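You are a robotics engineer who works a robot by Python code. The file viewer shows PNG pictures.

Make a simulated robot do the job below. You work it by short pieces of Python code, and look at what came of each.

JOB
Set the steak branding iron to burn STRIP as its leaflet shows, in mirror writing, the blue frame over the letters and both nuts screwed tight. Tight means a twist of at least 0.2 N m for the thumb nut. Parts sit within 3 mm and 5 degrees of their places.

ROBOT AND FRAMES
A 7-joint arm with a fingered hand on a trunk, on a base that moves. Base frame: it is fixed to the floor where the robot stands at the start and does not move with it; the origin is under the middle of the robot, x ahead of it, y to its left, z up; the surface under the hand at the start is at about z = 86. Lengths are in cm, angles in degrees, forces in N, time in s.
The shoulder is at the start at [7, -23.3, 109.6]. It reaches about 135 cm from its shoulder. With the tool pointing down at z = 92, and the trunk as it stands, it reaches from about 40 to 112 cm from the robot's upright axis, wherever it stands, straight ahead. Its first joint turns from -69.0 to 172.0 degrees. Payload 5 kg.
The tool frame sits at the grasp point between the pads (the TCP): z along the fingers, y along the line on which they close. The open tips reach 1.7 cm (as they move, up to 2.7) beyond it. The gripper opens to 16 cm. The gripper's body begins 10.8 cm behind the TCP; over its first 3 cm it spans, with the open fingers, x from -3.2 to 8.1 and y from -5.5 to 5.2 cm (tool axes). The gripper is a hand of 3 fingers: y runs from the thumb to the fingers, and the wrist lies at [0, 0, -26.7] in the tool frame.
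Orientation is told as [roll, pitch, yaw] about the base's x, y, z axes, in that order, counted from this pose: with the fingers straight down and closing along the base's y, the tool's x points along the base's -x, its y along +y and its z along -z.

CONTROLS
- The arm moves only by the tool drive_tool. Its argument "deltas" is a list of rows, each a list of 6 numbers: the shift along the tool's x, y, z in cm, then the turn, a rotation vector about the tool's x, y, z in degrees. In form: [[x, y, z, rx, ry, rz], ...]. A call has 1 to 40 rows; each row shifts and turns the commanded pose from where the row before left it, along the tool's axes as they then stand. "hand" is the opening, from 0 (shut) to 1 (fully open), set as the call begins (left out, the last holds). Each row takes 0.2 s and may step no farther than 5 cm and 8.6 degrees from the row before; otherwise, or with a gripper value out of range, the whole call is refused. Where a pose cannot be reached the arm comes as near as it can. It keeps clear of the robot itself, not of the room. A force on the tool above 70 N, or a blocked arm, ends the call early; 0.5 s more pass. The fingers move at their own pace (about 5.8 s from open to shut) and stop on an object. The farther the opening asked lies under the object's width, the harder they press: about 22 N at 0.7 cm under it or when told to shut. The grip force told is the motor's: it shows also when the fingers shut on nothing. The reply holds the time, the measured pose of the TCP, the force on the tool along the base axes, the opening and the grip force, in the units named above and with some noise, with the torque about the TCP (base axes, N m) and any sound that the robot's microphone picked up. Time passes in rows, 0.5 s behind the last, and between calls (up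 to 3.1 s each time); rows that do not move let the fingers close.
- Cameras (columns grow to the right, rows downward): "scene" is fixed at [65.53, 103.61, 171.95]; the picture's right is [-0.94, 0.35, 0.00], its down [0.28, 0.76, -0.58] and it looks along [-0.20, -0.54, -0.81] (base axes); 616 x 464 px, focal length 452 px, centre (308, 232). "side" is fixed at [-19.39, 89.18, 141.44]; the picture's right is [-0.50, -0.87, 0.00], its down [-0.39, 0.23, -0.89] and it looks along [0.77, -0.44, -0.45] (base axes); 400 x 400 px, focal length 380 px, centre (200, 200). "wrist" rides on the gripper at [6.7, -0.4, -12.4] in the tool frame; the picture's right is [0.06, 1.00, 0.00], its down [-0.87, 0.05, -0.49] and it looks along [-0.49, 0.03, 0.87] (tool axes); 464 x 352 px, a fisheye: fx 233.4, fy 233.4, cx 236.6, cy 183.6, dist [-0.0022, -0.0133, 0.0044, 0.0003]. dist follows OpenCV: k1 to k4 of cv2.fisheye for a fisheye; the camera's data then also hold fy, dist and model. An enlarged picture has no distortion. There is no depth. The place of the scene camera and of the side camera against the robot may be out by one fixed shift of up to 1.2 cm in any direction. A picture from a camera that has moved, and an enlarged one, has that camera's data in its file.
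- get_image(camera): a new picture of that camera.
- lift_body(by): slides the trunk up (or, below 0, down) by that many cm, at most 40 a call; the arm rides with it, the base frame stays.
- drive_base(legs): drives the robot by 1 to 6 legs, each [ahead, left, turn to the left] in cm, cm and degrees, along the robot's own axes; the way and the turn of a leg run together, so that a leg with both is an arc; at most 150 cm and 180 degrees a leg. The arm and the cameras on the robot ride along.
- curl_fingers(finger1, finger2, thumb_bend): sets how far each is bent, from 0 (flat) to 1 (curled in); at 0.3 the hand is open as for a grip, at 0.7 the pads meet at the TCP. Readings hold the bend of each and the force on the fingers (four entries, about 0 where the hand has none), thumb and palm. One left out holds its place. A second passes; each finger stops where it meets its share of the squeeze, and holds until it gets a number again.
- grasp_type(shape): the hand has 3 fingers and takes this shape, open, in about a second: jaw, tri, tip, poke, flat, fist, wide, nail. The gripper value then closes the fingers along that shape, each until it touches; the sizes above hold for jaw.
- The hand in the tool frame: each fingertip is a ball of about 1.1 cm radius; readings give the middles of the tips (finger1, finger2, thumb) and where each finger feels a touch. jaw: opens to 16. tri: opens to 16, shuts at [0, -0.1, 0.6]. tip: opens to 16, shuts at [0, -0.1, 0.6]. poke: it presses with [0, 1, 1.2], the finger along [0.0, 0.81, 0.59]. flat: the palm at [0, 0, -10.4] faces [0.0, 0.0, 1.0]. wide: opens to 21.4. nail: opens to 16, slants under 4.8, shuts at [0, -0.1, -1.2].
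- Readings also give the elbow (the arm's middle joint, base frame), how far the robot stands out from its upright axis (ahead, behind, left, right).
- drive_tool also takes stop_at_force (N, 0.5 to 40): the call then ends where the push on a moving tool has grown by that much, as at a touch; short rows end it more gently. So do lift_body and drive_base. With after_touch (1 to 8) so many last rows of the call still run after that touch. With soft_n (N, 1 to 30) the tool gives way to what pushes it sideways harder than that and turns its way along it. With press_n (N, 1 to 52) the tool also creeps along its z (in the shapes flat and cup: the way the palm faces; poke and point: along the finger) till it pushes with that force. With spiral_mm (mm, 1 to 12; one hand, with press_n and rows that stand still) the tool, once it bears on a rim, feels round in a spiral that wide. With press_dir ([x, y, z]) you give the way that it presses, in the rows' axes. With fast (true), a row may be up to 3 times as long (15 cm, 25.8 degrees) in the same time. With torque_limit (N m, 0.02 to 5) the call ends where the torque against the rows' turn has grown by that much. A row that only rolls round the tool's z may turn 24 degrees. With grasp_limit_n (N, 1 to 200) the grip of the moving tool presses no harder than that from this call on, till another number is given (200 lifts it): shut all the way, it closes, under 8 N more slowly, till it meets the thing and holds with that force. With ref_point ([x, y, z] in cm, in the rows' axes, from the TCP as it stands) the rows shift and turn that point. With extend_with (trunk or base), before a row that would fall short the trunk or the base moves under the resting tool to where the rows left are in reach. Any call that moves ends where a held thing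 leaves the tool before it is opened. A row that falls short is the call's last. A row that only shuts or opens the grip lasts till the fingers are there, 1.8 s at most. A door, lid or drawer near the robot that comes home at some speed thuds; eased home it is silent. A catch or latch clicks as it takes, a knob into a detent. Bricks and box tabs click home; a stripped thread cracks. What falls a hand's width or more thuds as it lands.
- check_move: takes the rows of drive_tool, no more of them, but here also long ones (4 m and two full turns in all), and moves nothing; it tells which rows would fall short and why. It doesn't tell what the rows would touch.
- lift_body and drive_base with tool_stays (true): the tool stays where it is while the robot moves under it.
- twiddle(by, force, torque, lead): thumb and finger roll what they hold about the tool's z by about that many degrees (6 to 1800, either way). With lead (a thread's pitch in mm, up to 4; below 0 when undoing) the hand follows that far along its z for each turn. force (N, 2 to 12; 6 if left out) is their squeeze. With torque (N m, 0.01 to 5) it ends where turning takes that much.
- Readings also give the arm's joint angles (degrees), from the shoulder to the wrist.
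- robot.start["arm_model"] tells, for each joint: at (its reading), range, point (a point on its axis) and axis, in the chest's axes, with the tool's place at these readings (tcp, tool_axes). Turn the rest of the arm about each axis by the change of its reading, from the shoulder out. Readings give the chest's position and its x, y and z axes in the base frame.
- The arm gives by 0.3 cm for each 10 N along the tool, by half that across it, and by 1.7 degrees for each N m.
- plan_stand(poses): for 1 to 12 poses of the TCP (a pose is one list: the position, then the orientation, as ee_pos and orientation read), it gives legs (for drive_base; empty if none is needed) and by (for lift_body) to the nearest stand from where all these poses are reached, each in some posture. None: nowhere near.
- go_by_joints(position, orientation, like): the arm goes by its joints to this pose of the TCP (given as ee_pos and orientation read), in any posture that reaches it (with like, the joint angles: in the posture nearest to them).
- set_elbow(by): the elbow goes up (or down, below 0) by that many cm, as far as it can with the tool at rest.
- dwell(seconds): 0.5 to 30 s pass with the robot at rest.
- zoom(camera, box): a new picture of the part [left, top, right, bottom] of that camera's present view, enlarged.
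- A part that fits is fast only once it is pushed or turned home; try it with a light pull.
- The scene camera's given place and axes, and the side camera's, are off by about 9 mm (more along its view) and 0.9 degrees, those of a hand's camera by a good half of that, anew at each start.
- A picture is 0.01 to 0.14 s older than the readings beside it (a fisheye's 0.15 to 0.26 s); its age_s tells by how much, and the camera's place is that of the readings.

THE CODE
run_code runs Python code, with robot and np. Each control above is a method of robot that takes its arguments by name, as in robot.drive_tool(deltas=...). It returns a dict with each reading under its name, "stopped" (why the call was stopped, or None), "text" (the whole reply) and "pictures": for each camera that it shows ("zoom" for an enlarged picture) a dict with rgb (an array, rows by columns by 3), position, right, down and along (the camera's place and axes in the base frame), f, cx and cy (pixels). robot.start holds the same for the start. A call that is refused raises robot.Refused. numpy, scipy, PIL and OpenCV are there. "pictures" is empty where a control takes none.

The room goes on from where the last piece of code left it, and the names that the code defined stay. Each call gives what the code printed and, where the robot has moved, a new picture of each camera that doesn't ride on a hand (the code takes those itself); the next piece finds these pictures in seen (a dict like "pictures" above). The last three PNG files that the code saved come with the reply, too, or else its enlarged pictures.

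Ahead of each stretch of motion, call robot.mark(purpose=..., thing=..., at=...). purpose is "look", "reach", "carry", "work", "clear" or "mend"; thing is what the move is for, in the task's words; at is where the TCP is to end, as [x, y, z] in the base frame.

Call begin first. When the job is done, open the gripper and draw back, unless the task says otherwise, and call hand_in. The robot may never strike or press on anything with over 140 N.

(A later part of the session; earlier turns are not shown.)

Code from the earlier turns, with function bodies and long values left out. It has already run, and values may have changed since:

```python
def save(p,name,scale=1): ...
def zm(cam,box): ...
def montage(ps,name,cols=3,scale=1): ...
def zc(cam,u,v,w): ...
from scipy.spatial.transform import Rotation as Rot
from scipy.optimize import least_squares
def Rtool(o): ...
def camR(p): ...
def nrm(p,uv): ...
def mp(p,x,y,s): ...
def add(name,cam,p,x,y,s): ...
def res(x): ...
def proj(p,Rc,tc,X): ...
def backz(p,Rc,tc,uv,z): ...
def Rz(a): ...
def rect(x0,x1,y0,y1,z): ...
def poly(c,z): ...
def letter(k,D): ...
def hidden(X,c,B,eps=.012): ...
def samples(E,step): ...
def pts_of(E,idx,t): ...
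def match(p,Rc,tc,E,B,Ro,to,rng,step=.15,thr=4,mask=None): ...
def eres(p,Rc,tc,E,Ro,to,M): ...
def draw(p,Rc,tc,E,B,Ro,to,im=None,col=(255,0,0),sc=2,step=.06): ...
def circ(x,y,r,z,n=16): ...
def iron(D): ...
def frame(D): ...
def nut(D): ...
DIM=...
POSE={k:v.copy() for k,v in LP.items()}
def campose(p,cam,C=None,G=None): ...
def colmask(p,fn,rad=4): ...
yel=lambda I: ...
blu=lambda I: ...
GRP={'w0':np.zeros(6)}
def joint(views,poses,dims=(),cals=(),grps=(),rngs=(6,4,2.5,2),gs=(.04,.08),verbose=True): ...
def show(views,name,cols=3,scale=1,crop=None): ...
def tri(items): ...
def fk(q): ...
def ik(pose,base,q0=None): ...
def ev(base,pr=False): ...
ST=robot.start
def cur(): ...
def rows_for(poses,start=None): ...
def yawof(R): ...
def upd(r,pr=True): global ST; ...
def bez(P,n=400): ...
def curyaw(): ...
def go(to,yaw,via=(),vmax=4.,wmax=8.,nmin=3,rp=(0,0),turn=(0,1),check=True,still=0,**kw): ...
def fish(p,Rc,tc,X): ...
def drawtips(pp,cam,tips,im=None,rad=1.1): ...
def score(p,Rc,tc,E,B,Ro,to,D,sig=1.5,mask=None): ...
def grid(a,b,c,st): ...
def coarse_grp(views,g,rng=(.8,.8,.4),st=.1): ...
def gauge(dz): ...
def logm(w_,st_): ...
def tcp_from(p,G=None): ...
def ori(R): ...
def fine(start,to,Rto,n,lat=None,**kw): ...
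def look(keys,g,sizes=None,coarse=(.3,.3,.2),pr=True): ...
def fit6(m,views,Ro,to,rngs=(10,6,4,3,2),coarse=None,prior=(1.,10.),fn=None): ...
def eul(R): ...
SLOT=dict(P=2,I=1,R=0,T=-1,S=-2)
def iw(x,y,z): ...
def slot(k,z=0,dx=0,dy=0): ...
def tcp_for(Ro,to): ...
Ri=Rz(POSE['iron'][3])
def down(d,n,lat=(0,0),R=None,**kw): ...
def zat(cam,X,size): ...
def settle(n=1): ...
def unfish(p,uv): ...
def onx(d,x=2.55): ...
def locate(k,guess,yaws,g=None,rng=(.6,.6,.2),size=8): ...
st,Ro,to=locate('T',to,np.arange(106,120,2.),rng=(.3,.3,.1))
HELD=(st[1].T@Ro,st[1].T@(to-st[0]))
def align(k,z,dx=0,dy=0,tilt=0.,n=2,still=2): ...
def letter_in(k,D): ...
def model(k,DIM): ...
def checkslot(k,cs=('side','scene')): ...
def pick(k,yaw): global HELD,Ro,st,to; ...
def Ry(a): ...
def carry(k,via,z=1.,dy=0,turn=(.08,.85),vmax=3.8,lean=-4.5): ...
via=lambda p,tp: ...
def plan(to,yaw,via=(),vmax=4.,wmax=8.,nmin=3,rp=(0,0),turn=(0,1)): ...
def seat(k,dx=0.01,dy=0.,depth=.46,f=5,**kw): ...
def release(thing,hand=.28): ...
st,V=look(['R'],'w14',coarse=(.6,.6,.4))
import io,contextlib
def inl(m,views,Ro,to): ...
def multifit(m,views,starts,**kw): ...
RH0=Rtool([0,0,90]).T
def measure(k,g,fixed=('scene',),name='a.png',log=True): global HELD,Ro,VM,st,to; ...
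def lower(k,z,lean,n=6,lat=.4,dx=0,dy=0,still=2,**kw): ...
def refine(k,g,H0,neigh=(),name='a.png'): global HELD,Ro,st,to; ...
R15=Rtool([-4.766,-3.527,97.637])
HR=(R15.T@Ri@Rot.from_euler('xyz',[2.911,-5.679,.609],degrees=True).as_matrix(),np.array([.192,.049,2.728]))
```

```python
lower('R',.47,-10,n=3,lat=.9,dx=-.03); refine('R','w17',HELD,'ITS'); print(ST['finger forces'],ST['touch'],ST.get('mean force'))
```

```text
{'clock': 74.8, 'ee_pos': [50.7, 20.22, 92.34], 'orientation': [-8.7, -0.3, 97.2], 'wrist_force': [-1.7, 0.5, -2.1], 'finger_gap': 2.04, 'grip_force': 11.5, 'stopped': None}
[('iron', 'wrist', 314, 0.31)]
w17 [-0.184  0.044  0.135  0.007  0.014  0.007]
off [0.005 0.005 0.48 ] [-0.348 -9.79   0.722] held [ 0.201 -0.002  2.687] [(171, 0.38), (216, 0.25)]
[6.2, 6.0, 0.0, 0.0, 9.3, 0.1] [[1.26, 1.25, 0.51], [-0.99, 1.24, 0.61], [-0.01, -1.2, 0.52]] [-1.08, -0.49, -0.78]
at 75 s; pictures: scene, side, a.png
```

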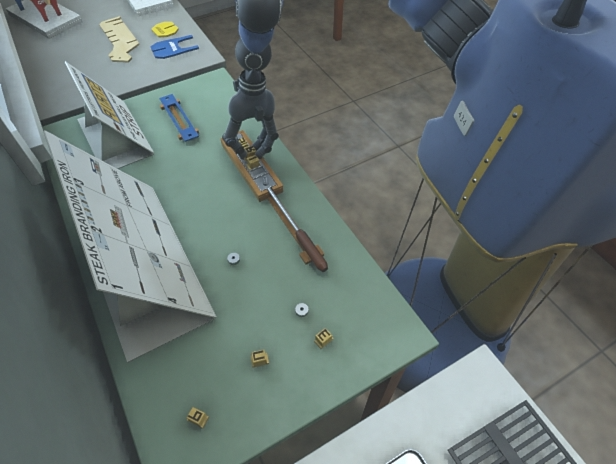

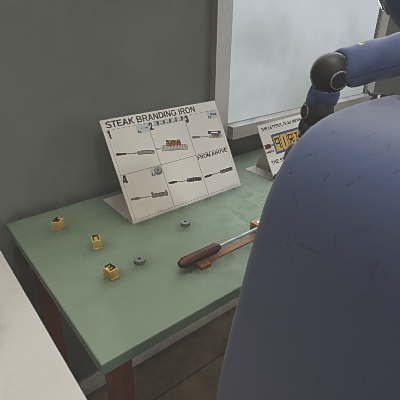

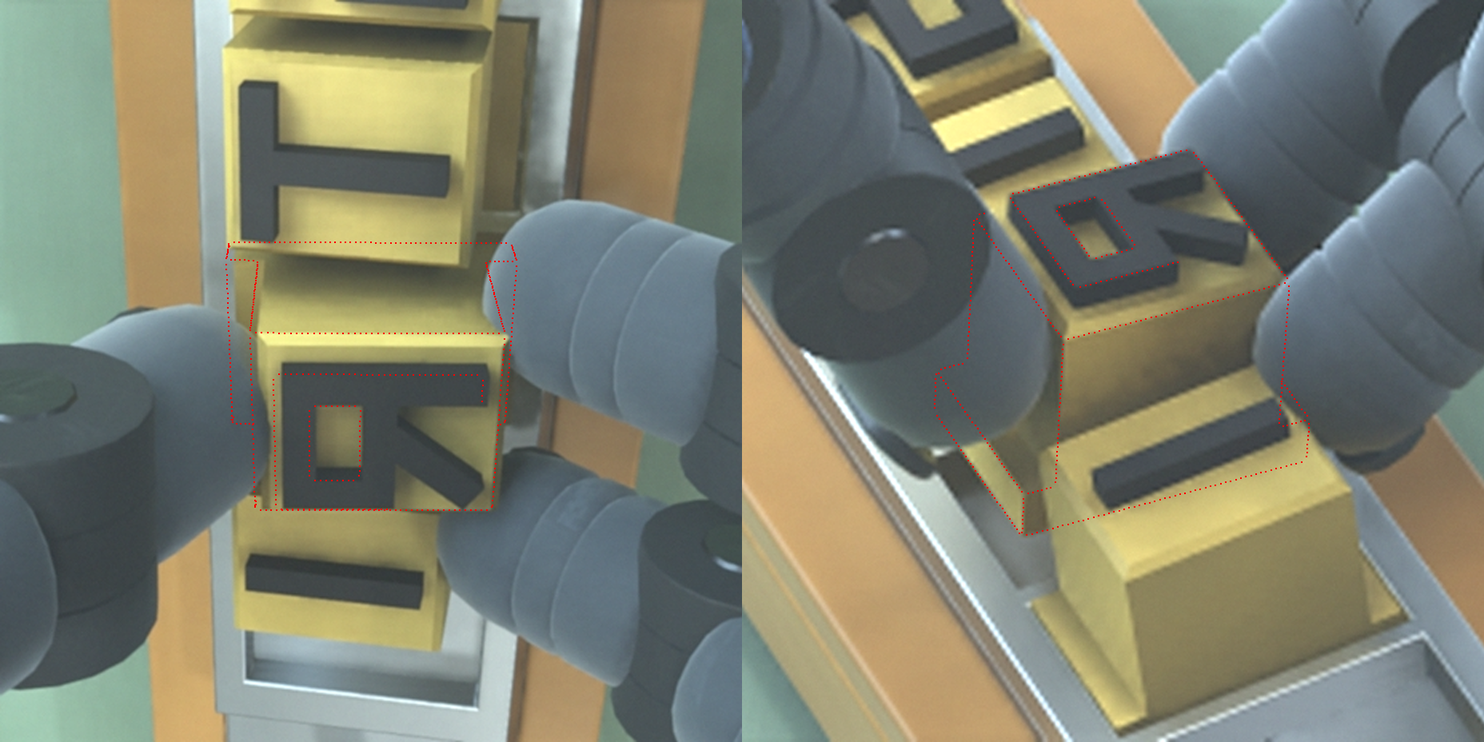

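```python
seat('R',0.0,depth=.33,f=7)
refine('R','w18',(HELD[0],np.array([.2,.05,2.7])),'ITS','b.png')
```

```text
{'clock': 76.3, 'ee_pos': [50.75, 20.08, 92.24], 'orientation': [-8.7, -0.3, 97.2], 'wrist_force': [-0.4, 0.1, -1.5], 'finger_gap': 2.05, 'grip_force': 12.5, 'stopped': "stopped in row 5: the force on the tool changed by as much as was asked; the commanded pose now lies on the row's line, as far along as the tool got"}
[[1.52, 2.08, 0.64], [-1.47, 1.9, 0.59], [-0.01, -2.1, 0.41]] [6.2, 6.0, 0.0, 0.1, 9.5, 0.1] [[1.3, 1.23, 0.56], [-0.99, 1.38, 0.64], [0.0, -1.23, 0.45]] foot now 0.37970389687495754
[('iron', 'wrist', 306, 0.3)]
w18 [-0.009  0.101  0.046  0.01   0.001 -0.016]
off [ 0.049 -0.028  0.244] [ 0.606 -9.712  0.761] held [0.163 0.009 2.687] [(188, 0.54), (213, 0.28)]
at 76 s; pictures: scene, side, a.png, b.png
```

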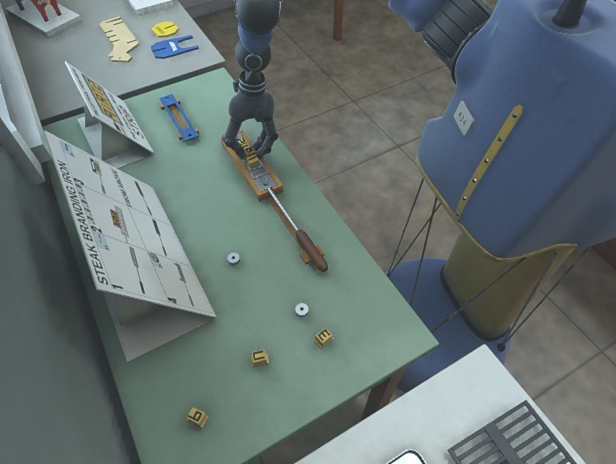

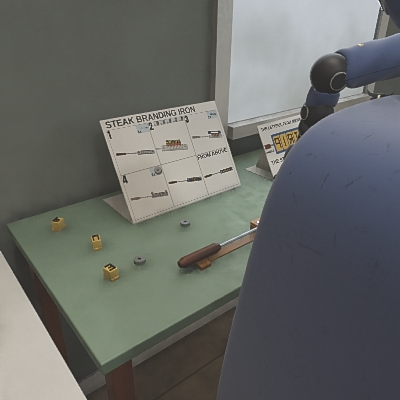

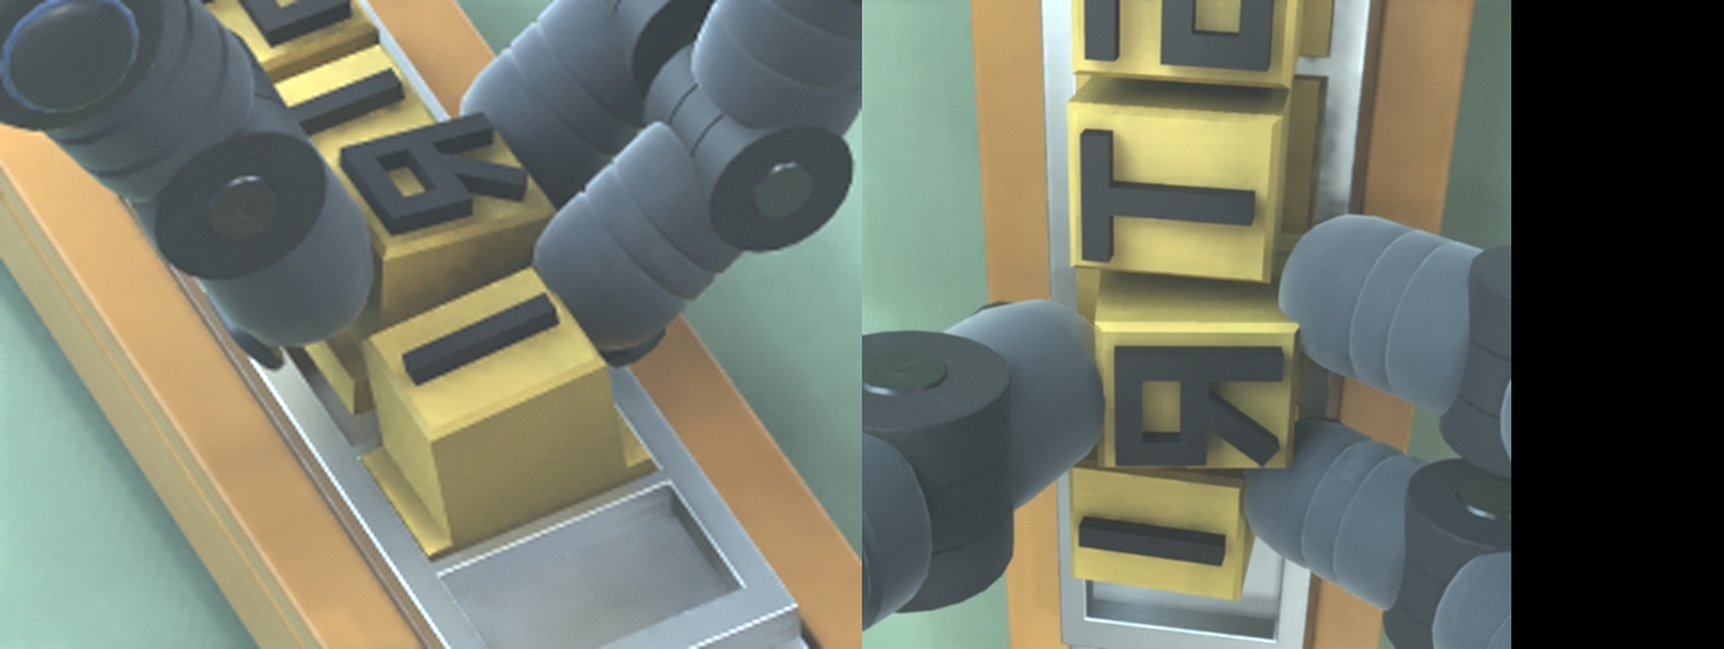

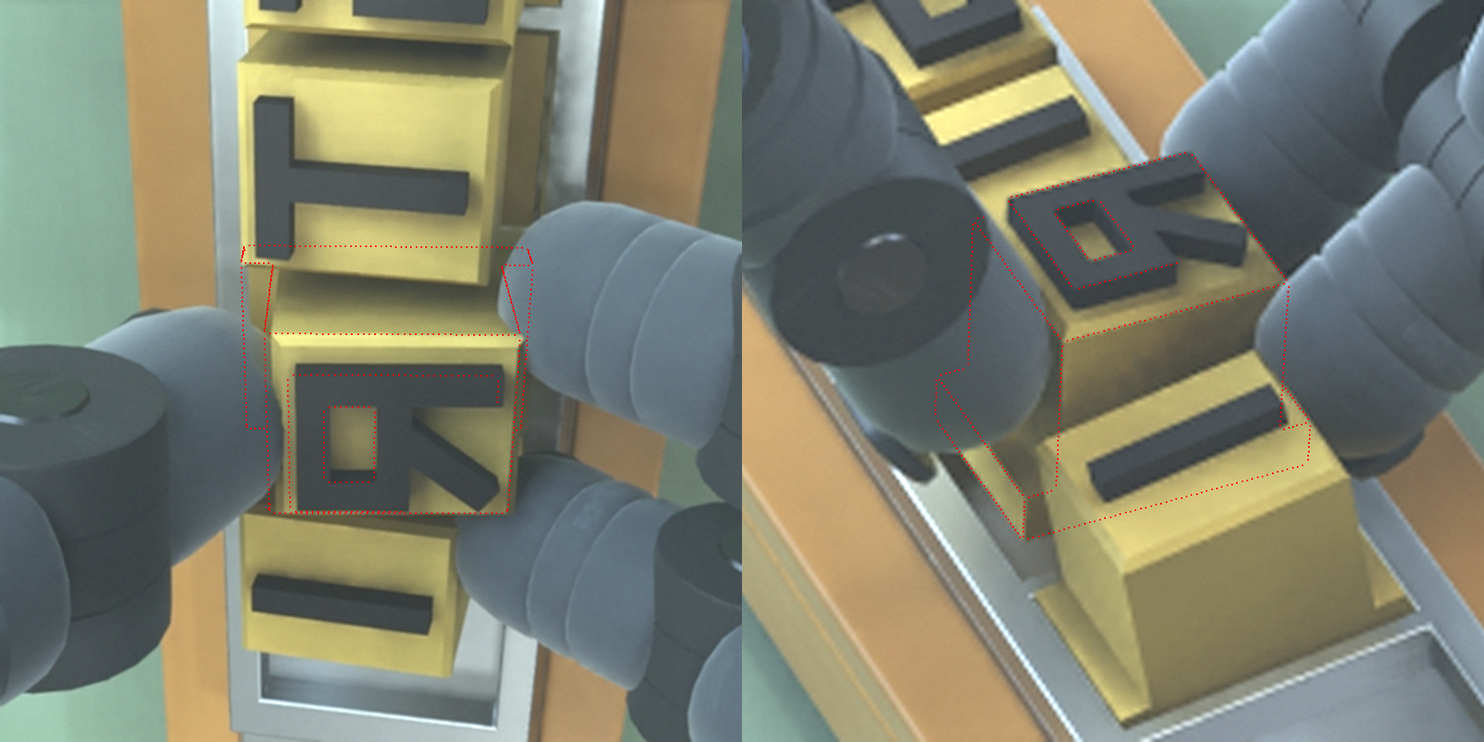

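```python
settle(2); print(ST['finger forces'],ST['touch'],ST.get('mean force'))
g='w19'; GRP[g]=np.zeros(6); pi=zat('wrist',iw(0,-3,0),13); V=[('iron','iron','wrist',pi,g)]
coarse_grp(V,g,(.3,.3,.3)); joint(V,[],[],[],[g],rngs=(4,3,2,1.5),gs=(.15,.08)); st=tcp_from(pi,GRP[g]); show(V,'a.png',1,1.3)
for k in 'TS':
    q=zat('wrist',slot(k,1),7); v=(q,*campose(q,'wrist',G=GRP[g])); a=fit6(k+'_',[v],Ri,slot(k,-.445),rngs=(7,5,3,2),fn=yel,prior=(.1,.1)); print(k,Ri.T@(a[1]-slot(k)),eul(Ri.T@a[0]))
q=zat('scene',slot('I',1),7); v=(q,*campose(q,'scene')); a=fit6('I_',[v],Ri,slot('I',-.445),rngs=(7,5,3,2),fn=yel,prior=(.1,1)); print('I',Ri.T@(a[1]-slot('I')),eul(Ri.T@a[0]))
ims=[]
for c in('wrist','scene'):
    R1,t1=st[1]@HELD[0],st[0]+st[1]@[.19,.06,2.7]
    q=zat(c,t1+[0,0,1.2],7); v=(q,*campose(q,c,G=GRP[g] if c=='wrist' else None)); a=fit6('R_',[v],R1,t1,rngs=(8,5,3,2),fn=yel,prior=(.1,1)); print(c,Ri.T@(a[1]-slot('R')),eul(Ri.T@a[0]),st[1].T@(a[1]-st[0])); ims.append(draw(*v,*model('R',DIM),*a)[:,-1080:][:,:928])
montage(ims,'b.png',2,.8)
```

```text
{'clock': 76.7, 'ee_pos': [50.71, 20.12, 92.26], 'orientation': [-8.7, -0.3, 97.2], 'wrist_force': [0.6, -0.6, -1.2], 'finger_gap': 2.05, 'grip_force': 11.8, 'stopped': None}
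[5.9, 5.2, 0.0, 0.0, 10.1, 0.0] [[1.32, 1.22, 0.7], [-0.89, 1.23, 0.66], [0.02, -1.2, 0.53]] [-0.54, 0.42, -1.5]
[('iron', 'wrist', 181, 0.35)]
w19 [ 0.002  0.063  0.1    0.01  -0.    -0.013]
  fit T_ [(257, 0.26)]
T [ 0.042 -0.043 -0.406] [-0.059 -0.082  0.01 ]
  fit S_ [(345, 0.38)]
S [-0.069 -0.013 -0.326] [ 0.102  0.356 -0.04 ]
  fit I_ [(141, 0.38)]
I [ 0.01  -0.103 -0.457] [-0.048  0.965  0.779]
  fit R_ [(181, 0.37)]
wrist [ 0.063  0.369 -0.079] [  4.507 -10.232   0.678] [-0.228  0.047  3.082]
  fit R_ [(123, 0.23)]
scene [ 0.023 -0.12   0.192] [-0.545 -9.966  1.255] [0.26  0.027 2.807]
at 77 s; pictures: scene, side, a.png, b.png
```

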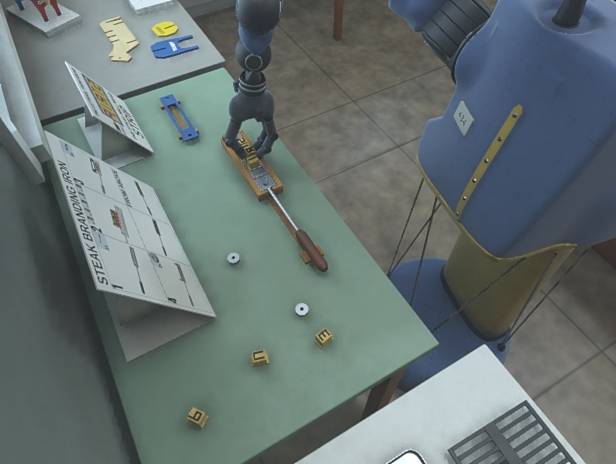

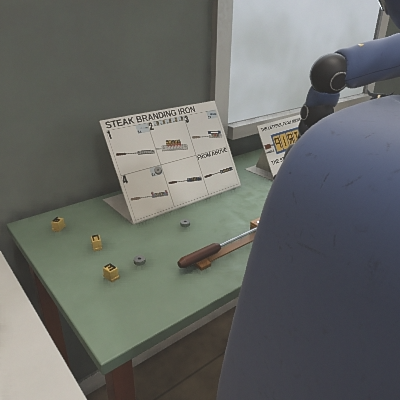

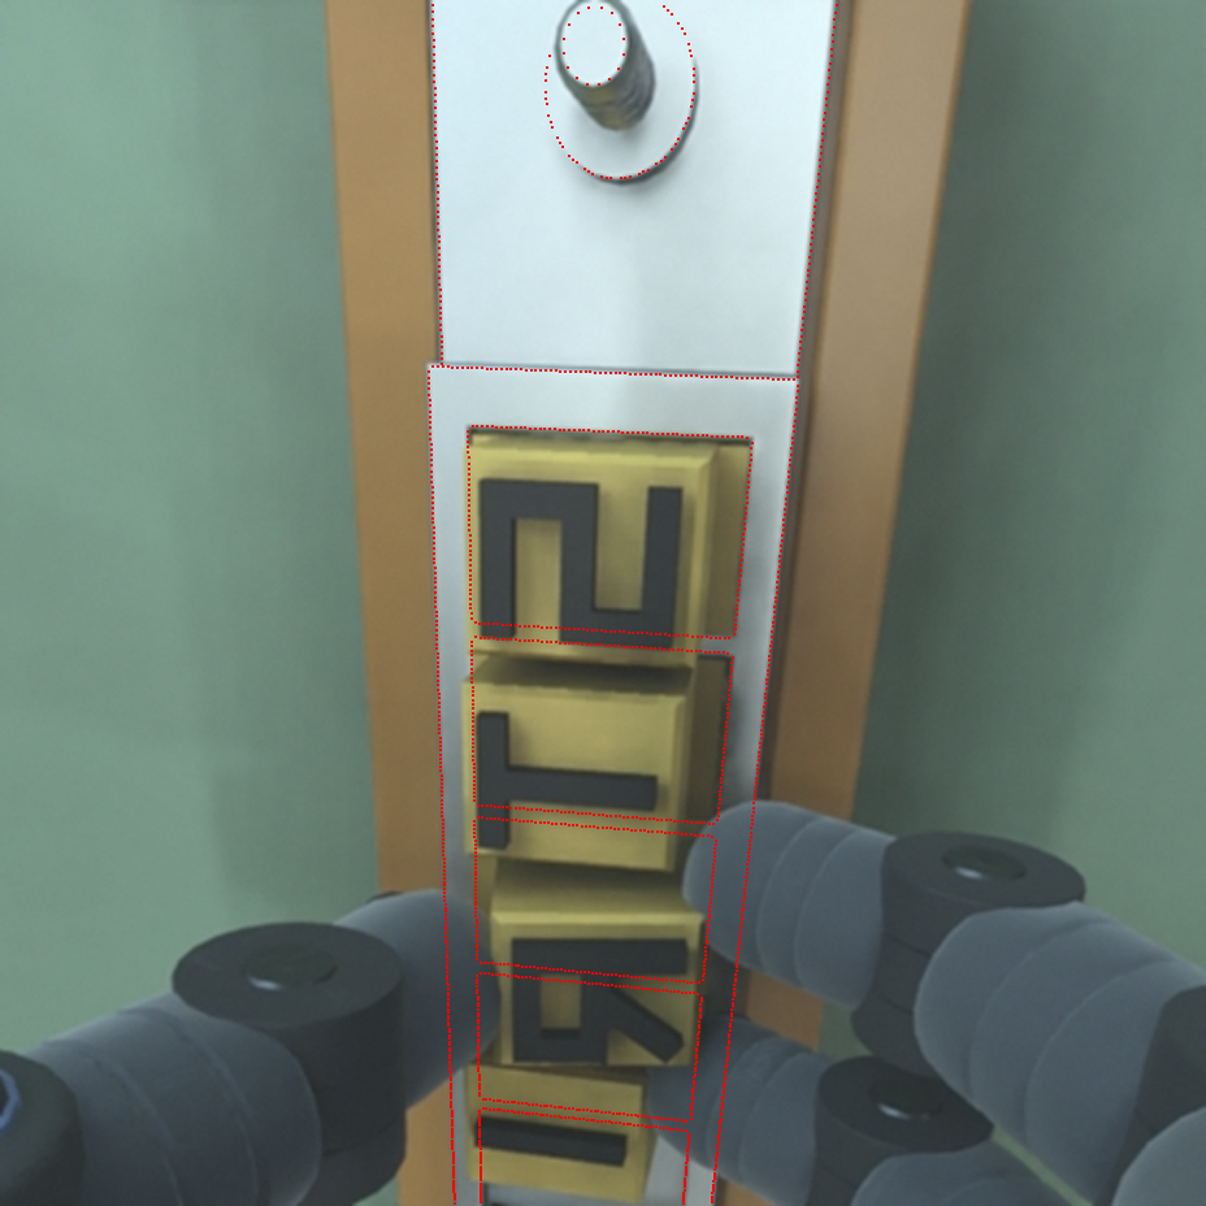

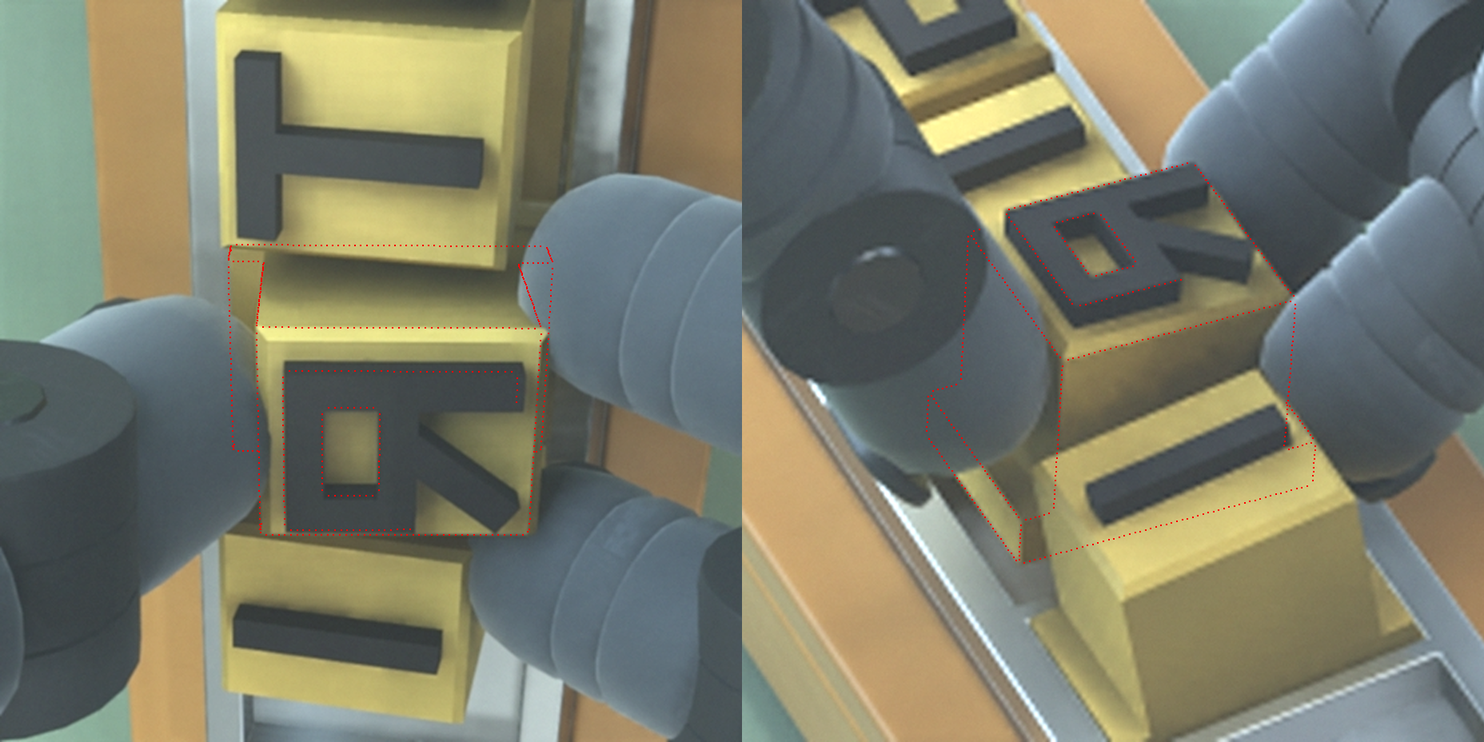

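```python
HELD=(st[1].T@Ri@Rot.from_euler('xyz',[0,-9.9,1.0],degrees=True).as_matrix(),np.array([.195,.05,2.72])); Ro,to=st[1]@HELD[0],st[0]+st[1]@HELD[1]; print(Ri.T@(to-slot('R')))
R1=Ri@Ry(-9.9); z0=ST['ee_pos'][2]
P=[tcp_for(R1,slot('R',z,dx,.01)) for z,dx in((.30,0),(.28,0),(.13,0.0),(-.02,0.005),(-.15,0.01),(-.27,0.01))]
r=upd(robot.drive_tool(deltas=rows_for(P,st),stop_at_force=8)); print(r['finger forces'],r['touch'],r['wrist_torque'],z0-r['ee_pos'][2])
montage([zat(c,slot('R',.5),9) for c in('scene','wrist')],'a.png',2,1.4)
```

```text
[-0.011 -0.054  0.275]
{'clock': 78.8, 'ee_pos': [50.77, 20.25, 91.95], 'orientation': [-8.7, -0.6, 96.2], 'wrist_force': [-2.7, -0.8, 0.2], 'finger_gap': 2.03, 'grip_force': 11.7, 'stopped': "stopped in row 6: the force on the tool changed by as much as was asked; the commanded pose now lies on the row's line, as far along as the tool got"}
[5.8, 7.1, 0.0, 0.0, 9.5, 0.0] [[1.34, 1.34, 0.61], [-1.25, 1.21, 0.68], [0.06, -1.2, 0.51]] [0.05, 0.01, 0.03] 0.3100000000000023
at 79 s; pictures: scene, side, a.png
```

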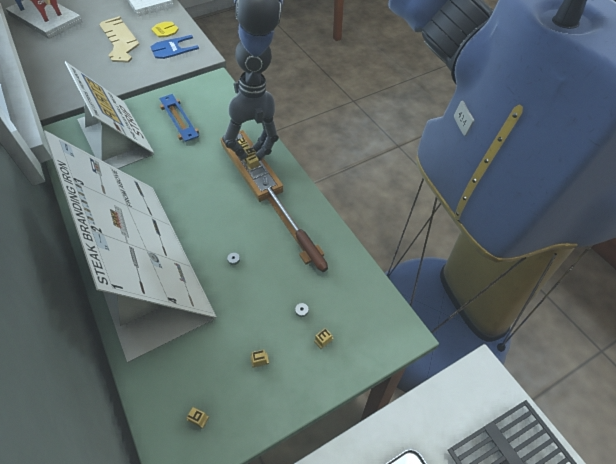

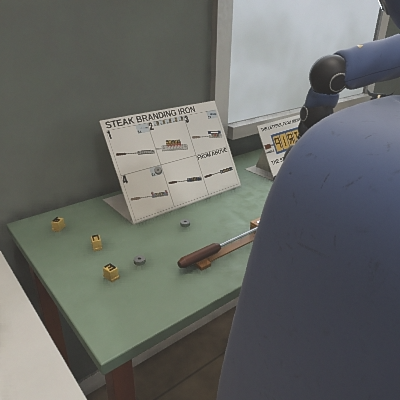

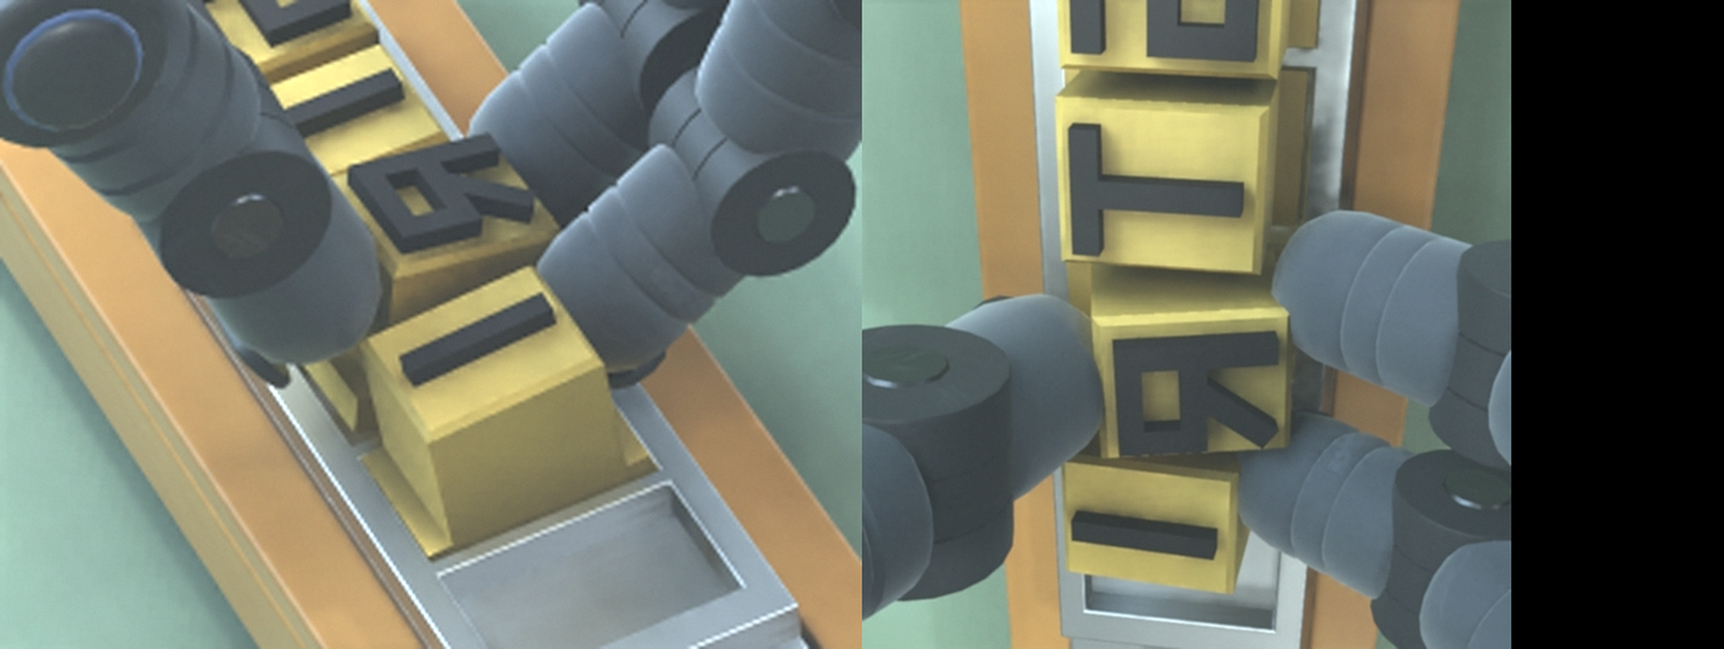

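```python
H1=(st[1].T@Ri@Rot.from_euler('xyz',[0,-9.9,4.0],degrees=True).as_matrix(),np.array([.22,.05,2.72]))
refine('R','w20',H1,'ITS','b.png')
def corners(k):
    for sx in(-1,1):
        for sy in(-1,1): print((sx,sy),Ri.T@(to+Ro@[sx*1.665,sy*1.063,0]-slot(k)))
corners('R')
```

```text
[('iron', 'wrist', 286, 0.29)]
w20 [-0.122  0.144  0.119  0.016  0.01  -0.005]
off [ 0.154  0.024 -0.024] [ -0.558 -12.635   2.362] held [ 0.236 -0.082  2.716] [(179, 0.43), (208, 0.31)]
(-1, -1) [-1.428 -1.105 -0.378]
(-1, 1) [-1.511  1.019 -0.399]
(1, -1) [ 1.818 -0.971  0.35 ]
(1, 1) [1.735 1.153 0.33 ]
at 79 s; pictures: b.png
```

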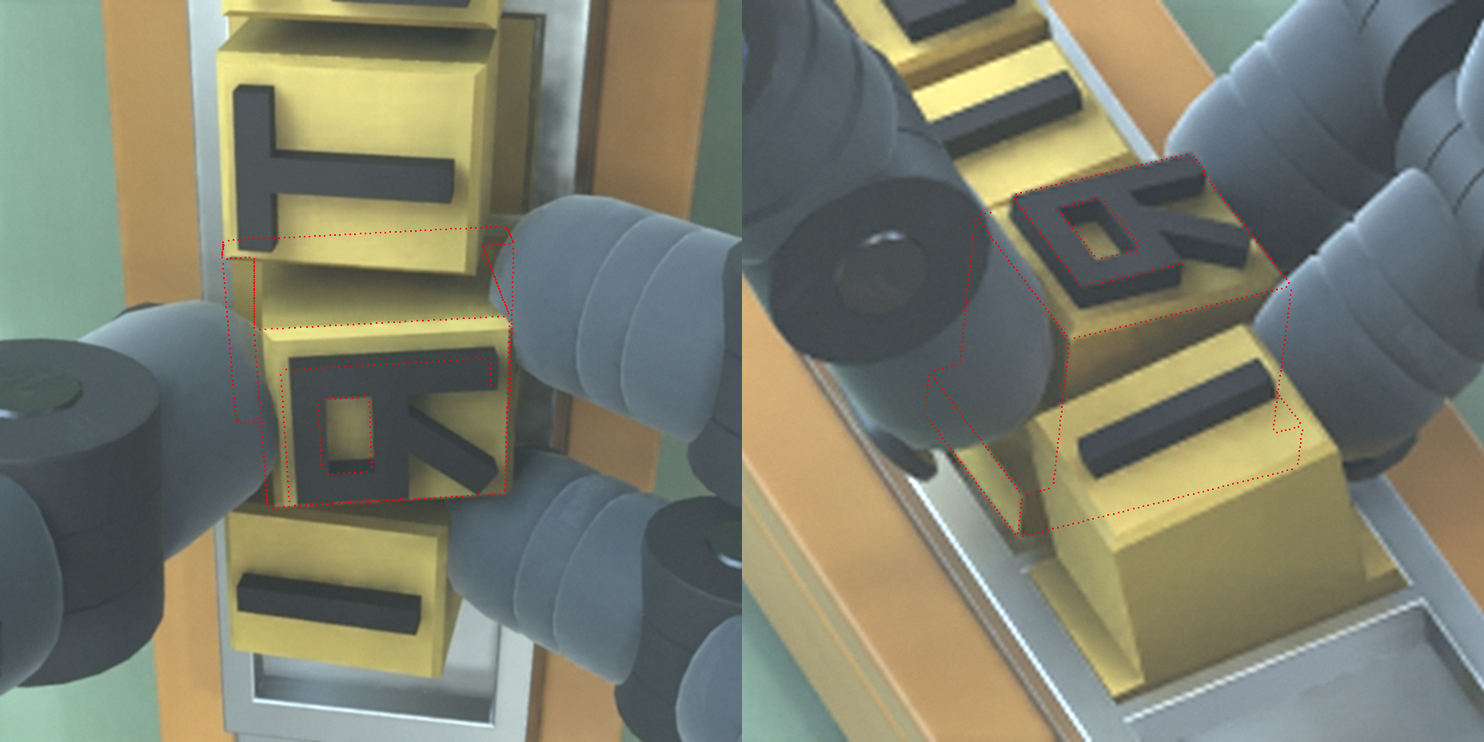

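```python
robot.mark(purpose='clear',thing='letter R',at=cur()[0].tolist())
upd(robot.drive_tool(deltas=[[0]*6]*3,hand=3.4/16)); print(ST['finger forces'],ST['fingertips'])
def fit_iron():
    V=[('iron','iron','scene',zat('scene',iw(0,y,0),11),None) for y in(-7,7)]
    z=POSE['iron'][2]; E,B=model('iron',DIM); x=np.r_[POSE['iron'][:2],POSE['iron'][3]]
    for rng in(5,3,2):
        Ms=[match(v[3],*campose(v[3],'scene'),E,B,Rz(x[2]),np.r_[x[:2],z],rng,step=.1,thr=3,mask=lambda uv,X:(np.abs(X[:,1])>6.6)|(np.abs(X[:,0])>2)) for v in V]
        x=least_squares(lambda x:np.concatenate([eres(v[3],*campose(v[3],'scene'),E,Rz(x[2]),np.r_[x[:2],z],M) for v,M in zip(V,Ms)]),x,loss='cauchy',f_scale=rng*.4).x
    print('iron moved',Ri.T@np.r_[x[:2]-POSE['iron'][:2],0],x[2]-POSE['iron'][3],[len(M['idx']) for M in Ms]); return np.r_[x[:2],z,x[2]],V
new,V=fit_iron(); show(V,'b.png',2,.7)
montage([zat(c,slot('R',.5),9) for c in('scene','wrist')],'a.png',2,1.4)
```

```text
{'clock': 80.4, 'ee_pos': [50.69, 20.22, 91.71], 'orientation': [-8.7, -0.5, 96.1], 'wrist_force': [0.6, 0.5, 0.4], 'finger_gap': 3.36, 'grip_force': 0.3, 'stopped': None}
[0.0, 0.0, 0.0, 0.0, 0.1, 0.0] [[1.46, 2.63, 0.55], [-1.51, 2.73, 0.61], [0.01, -2.96, 0.49]]
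iron moved [ 0.056 -0.011  0.   ] -0.11462289244095203 [180, 357]
at 80 s; pictures: scene, side, b.png, a.png
```

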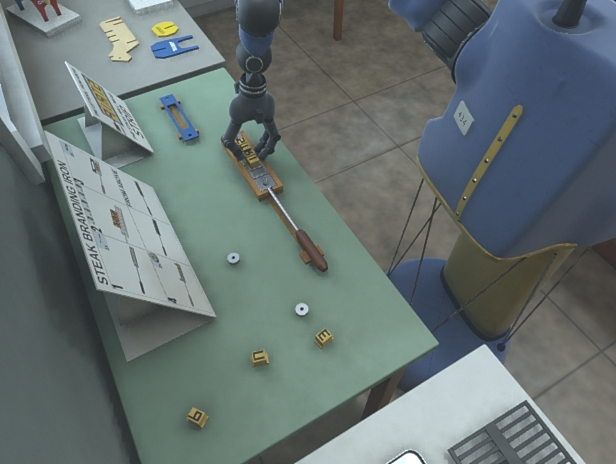

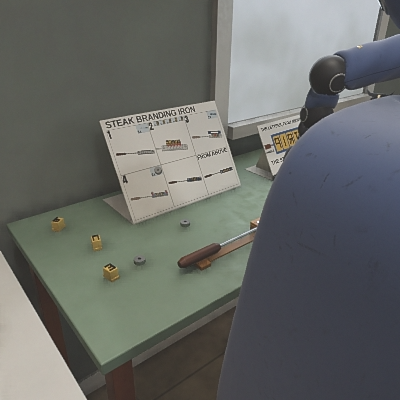

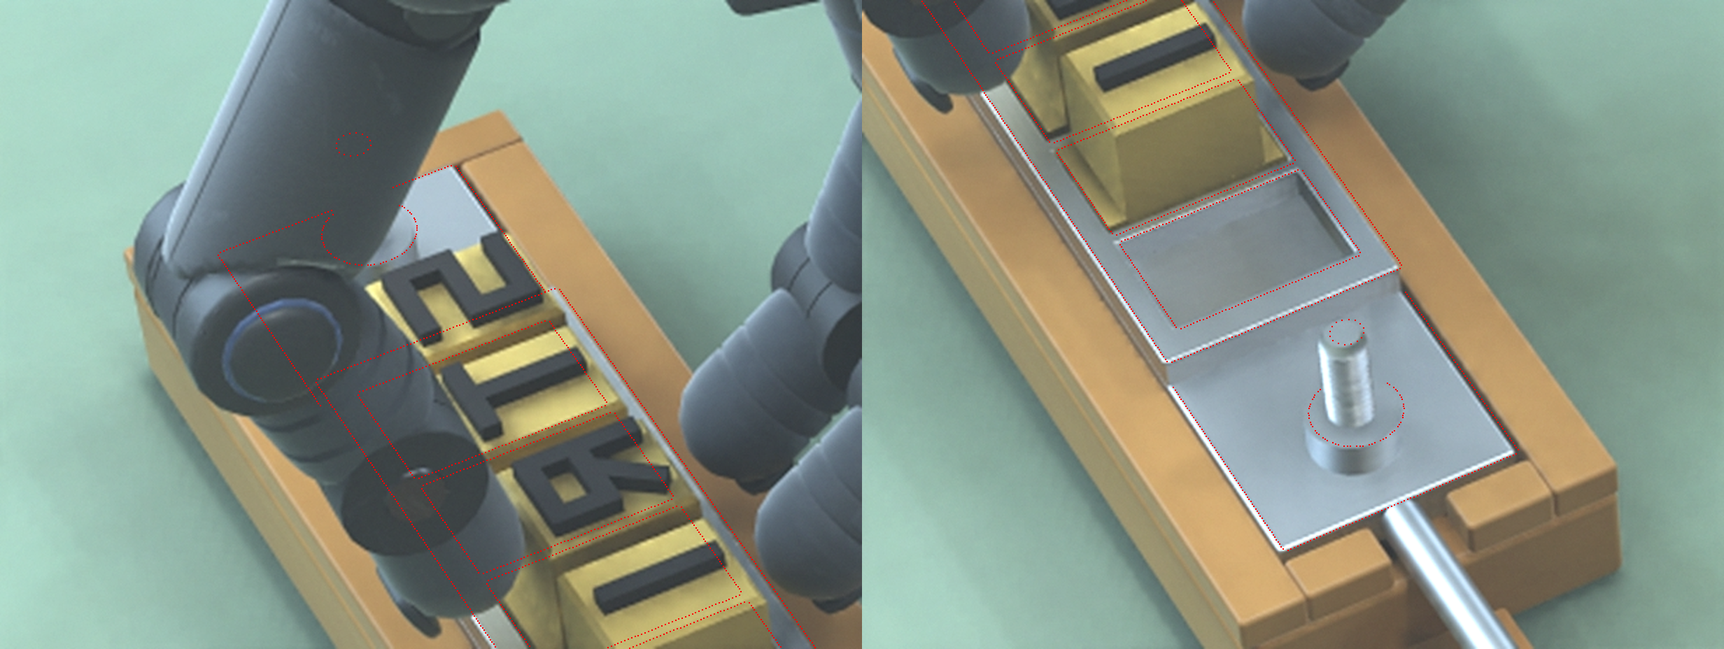

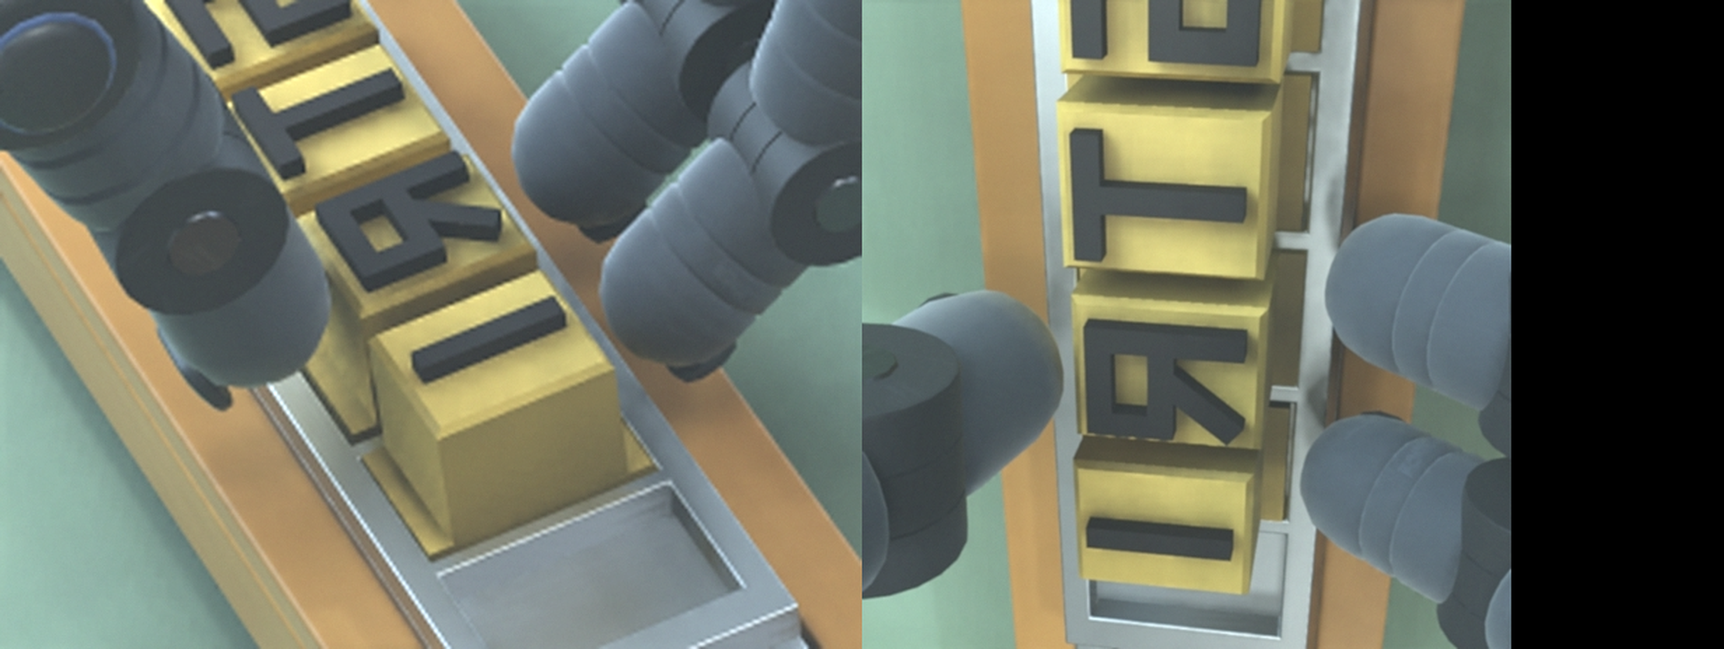

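```python
POSE['iron']=new; Ri=Rz(new[3])
pP=POSE['P']; robot.mark(purpose='reach',thing='letter P',at=[pP[0],pP[1],88.8])
p=cur()[0]; h=pP[:3]+[0,0,7]
viaP=[p+[-.8,0,7],p+[-1,2,12],[48,72,102],[58,84,101],h+[-3,1,6],h+[0,0,3]]
P=plan(h,pP[3]+90,viaP,4.2,8,3,(0,0),(.05,.9)); print(len(P)); print(np.array([np.r_[q,yawof(Q)] for q,Q in P])[::2])
print(robot.check_move(deltas=rows_for(P+[(h-[0,0,4.3],P[-1][1])],cur()))['text'])
A=np.array([70.5,59.1,86]);Bq=np.array([85,61.9,112]); print(min(np.linalg.norm((A+(Bq-A)*u-q)[:2]) for q,_ in P for u in np.linspace(0,1,30) if (A+(Bq-A)*u)[2]>q[2]-3))
```

```text
25
[[  50.575   20.254   92.741   96.1  ]
 [  50.158   22.948   96.899   98.491]
 [  50.209   30.796   99.48   110.53 ]
 [  50.798   38.739  100.541  126.052]
 [  51.733   45.767  101.006  141.872]
 [  53.022   52.317  101.183  157.693]
 [  54.79    58.693  101.151  173.513]
 [  57.314   65.091  100.899 -170.666]
 [  61.267   71.599  100.296 -154.847]
 [  67.411   76.957   99.054 -141.063]
 [  73.856   78.785   97.147 -134.571]
 [  77.616   78.48    94.84  -134.571]
 [  78.251   78.312   93.085 -134.571]]
every row is in reach
fingertips at the last pose, as now bent (base frame): [[81.1, 77.6, 88.1], [79.0, 75.4, 88.1], [76.1, 80.4, 88.2]]
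17.39368929897691
at 80 s; pictures: scene, side
```

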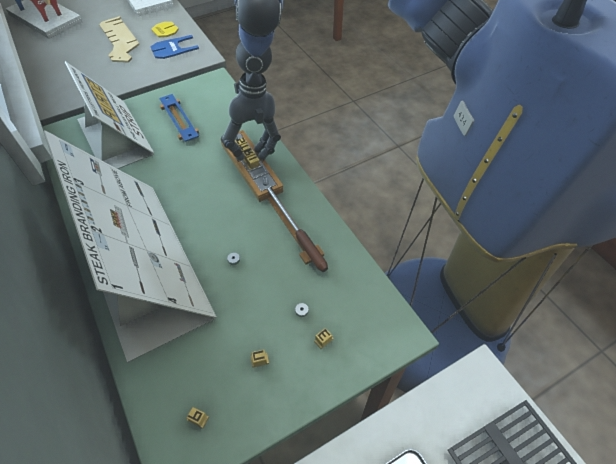

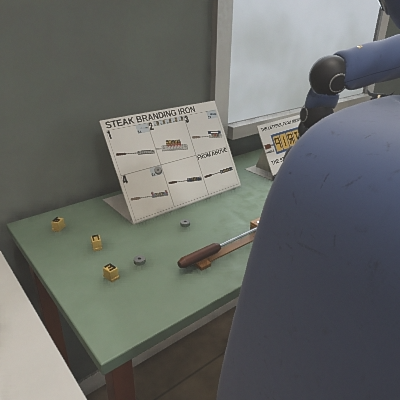

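```python
viaP=[p+[0,0,7],p+[0,1,13],[48,72,102],[58,84,101],h+[-3,1,6],h+[0,0,3]]
r=go(h,pP[3]+90,via=viaP,vmax=4.2,turn=(.05,.9),still=3,hand=.28); print(r['joint angles'])
st,V=look(['P'],'w21',coarse=(.8,.8,.5)); print('P in tool',st[1].T@(pP[:3]-st[0])); show(V,'a.png',1,.6)
montage([zat('scene',slot('R',.5),14)],'b.png',1,1.5)
```

```text
{'clock': 86.7, 'ee_pos': [78.08, 78.33, 92.94], 'orientation': [0.2, -0.2, -134.6], 'wrist_force': [-0.6, 0.0, -0.3], 'finger_gap': 4.38, 'grip_force': 0.0, 'stopped': None}
[117.8, -13.8, -127.8, 68.7, -56.5, 40.4, -140.2]
[('P', 'wrist', 132, 0.25)]
w21 [-0.3    0.128  0.132  0.013  0.03  -0.009]
tcp by sight [77.852 78.482 93.012] [   0.162   -0.22  -134.614] mount [  6.727  -0.369 -12.385]
P in tool [0.185 0.384 6.928]
at 87 s; pictures: scene, side, a.png, b.png
```

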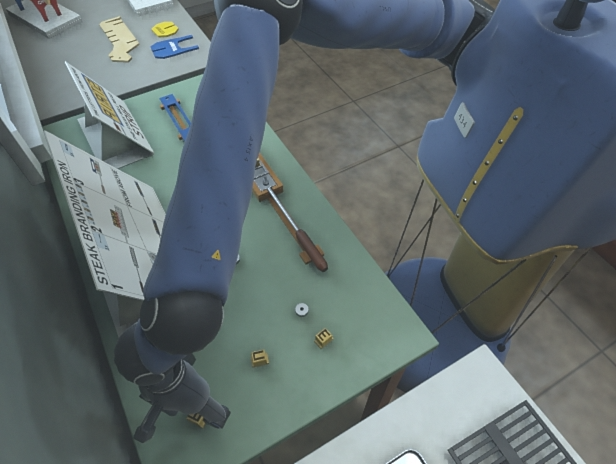

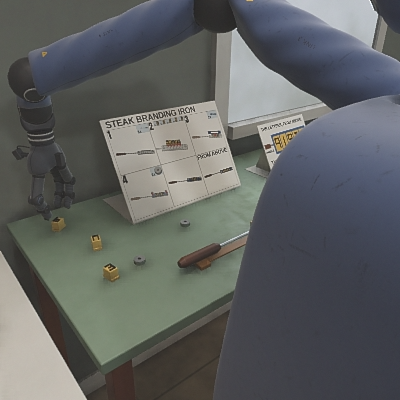

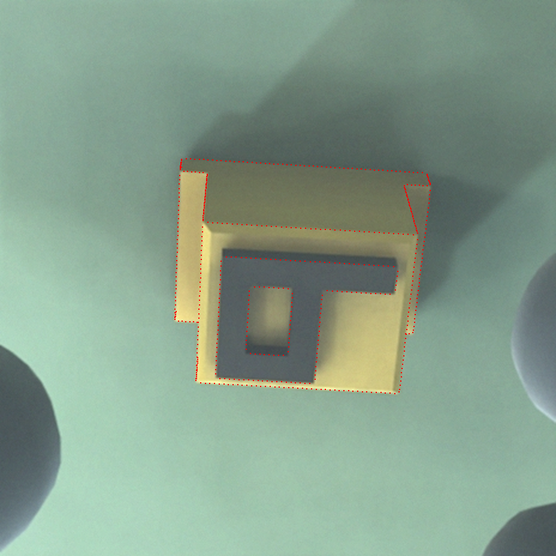

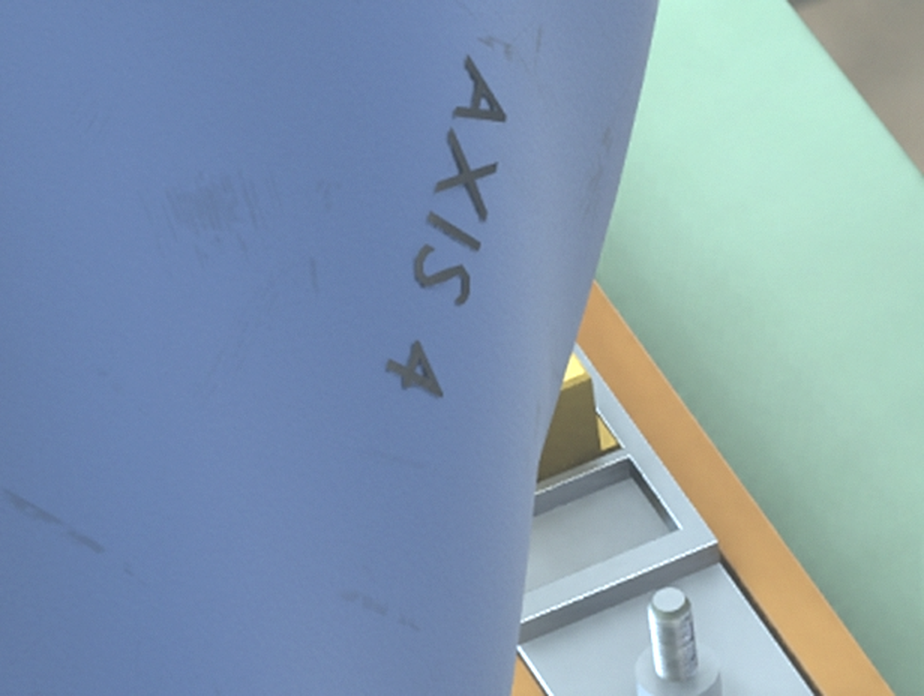

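```python
def inhand(k):
    global st,Ro,to,HELD
    p,R=cur(); pw=zat('wrist',p+R@[0,0,1.5],8); cp=campose(pw,'wrist'); logm(pw,ST); st=tcp_from(pw)
    Ro,to=multifit(k,[(pw,*cp)],[(st[1]@RH0,st[0]+st[1]@[x,.05,z]) for x in(-.1,.1,.3) for z in(2.55,2.85)])
    HELD=(st[1].T@Ro,st[1].T@(to-st[0])); print(eul(Ro),'held',HELD[1]); montage([draw(pw,*cp,*model(k,DIM),Ro,to)],'d.png',1,.7)
Rg=Rtool([0,0,pP[3]+90]); fine(st,pP[:3]+Rg@np.array([-.14,-.03,-2.72]),Rg,6,lat=.6)
r=upd(robot.drive_tool(deltas=[[0]*6],hand=0,grasp_limit_n=12)); print(r['fingertips'],r['finger forces'],r.get('touch'))
inhand('P')
```

```text
{'clock': 88.4, 'ee_pos': [78.5, 78.12, 88.81], 'orientation': [-0.1, 0.1, -134.1], 'wrist_force': [-1.0, 0.4, -0.3], 'finger_gap': 4.38, 'grip_force': 0.0, 'stopped': None}
{'clock': 90.1, 'ee_pos': [78.46, 78.12, 88.78], 'orientation': [-0.1, 0.2, -134.1], 'wrist_force': [0.2, -0.2, 0.3], 'finger_gap': 2.02, 'grip_force': 8.7, 'stopped': None}
[[1.55, 2.07, 0.6], [-1.49, 1.9, 0.57], [-0.05, -2.13, 0.42]] [6.9, 4.7, 0.0, 0.1, 10.5, 0.0] [[1.33, 1.36, 0.55], [-0.86, 1.49, 0.67], [0.01, -1.2, 0.45]]
  scores [148, 147, 147, 145, 145, 116]
[  5.594  -3.228 136.882] held [-0.336 -0.039  3.168]
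at 90 s; pictures: scene, side, d.png
```

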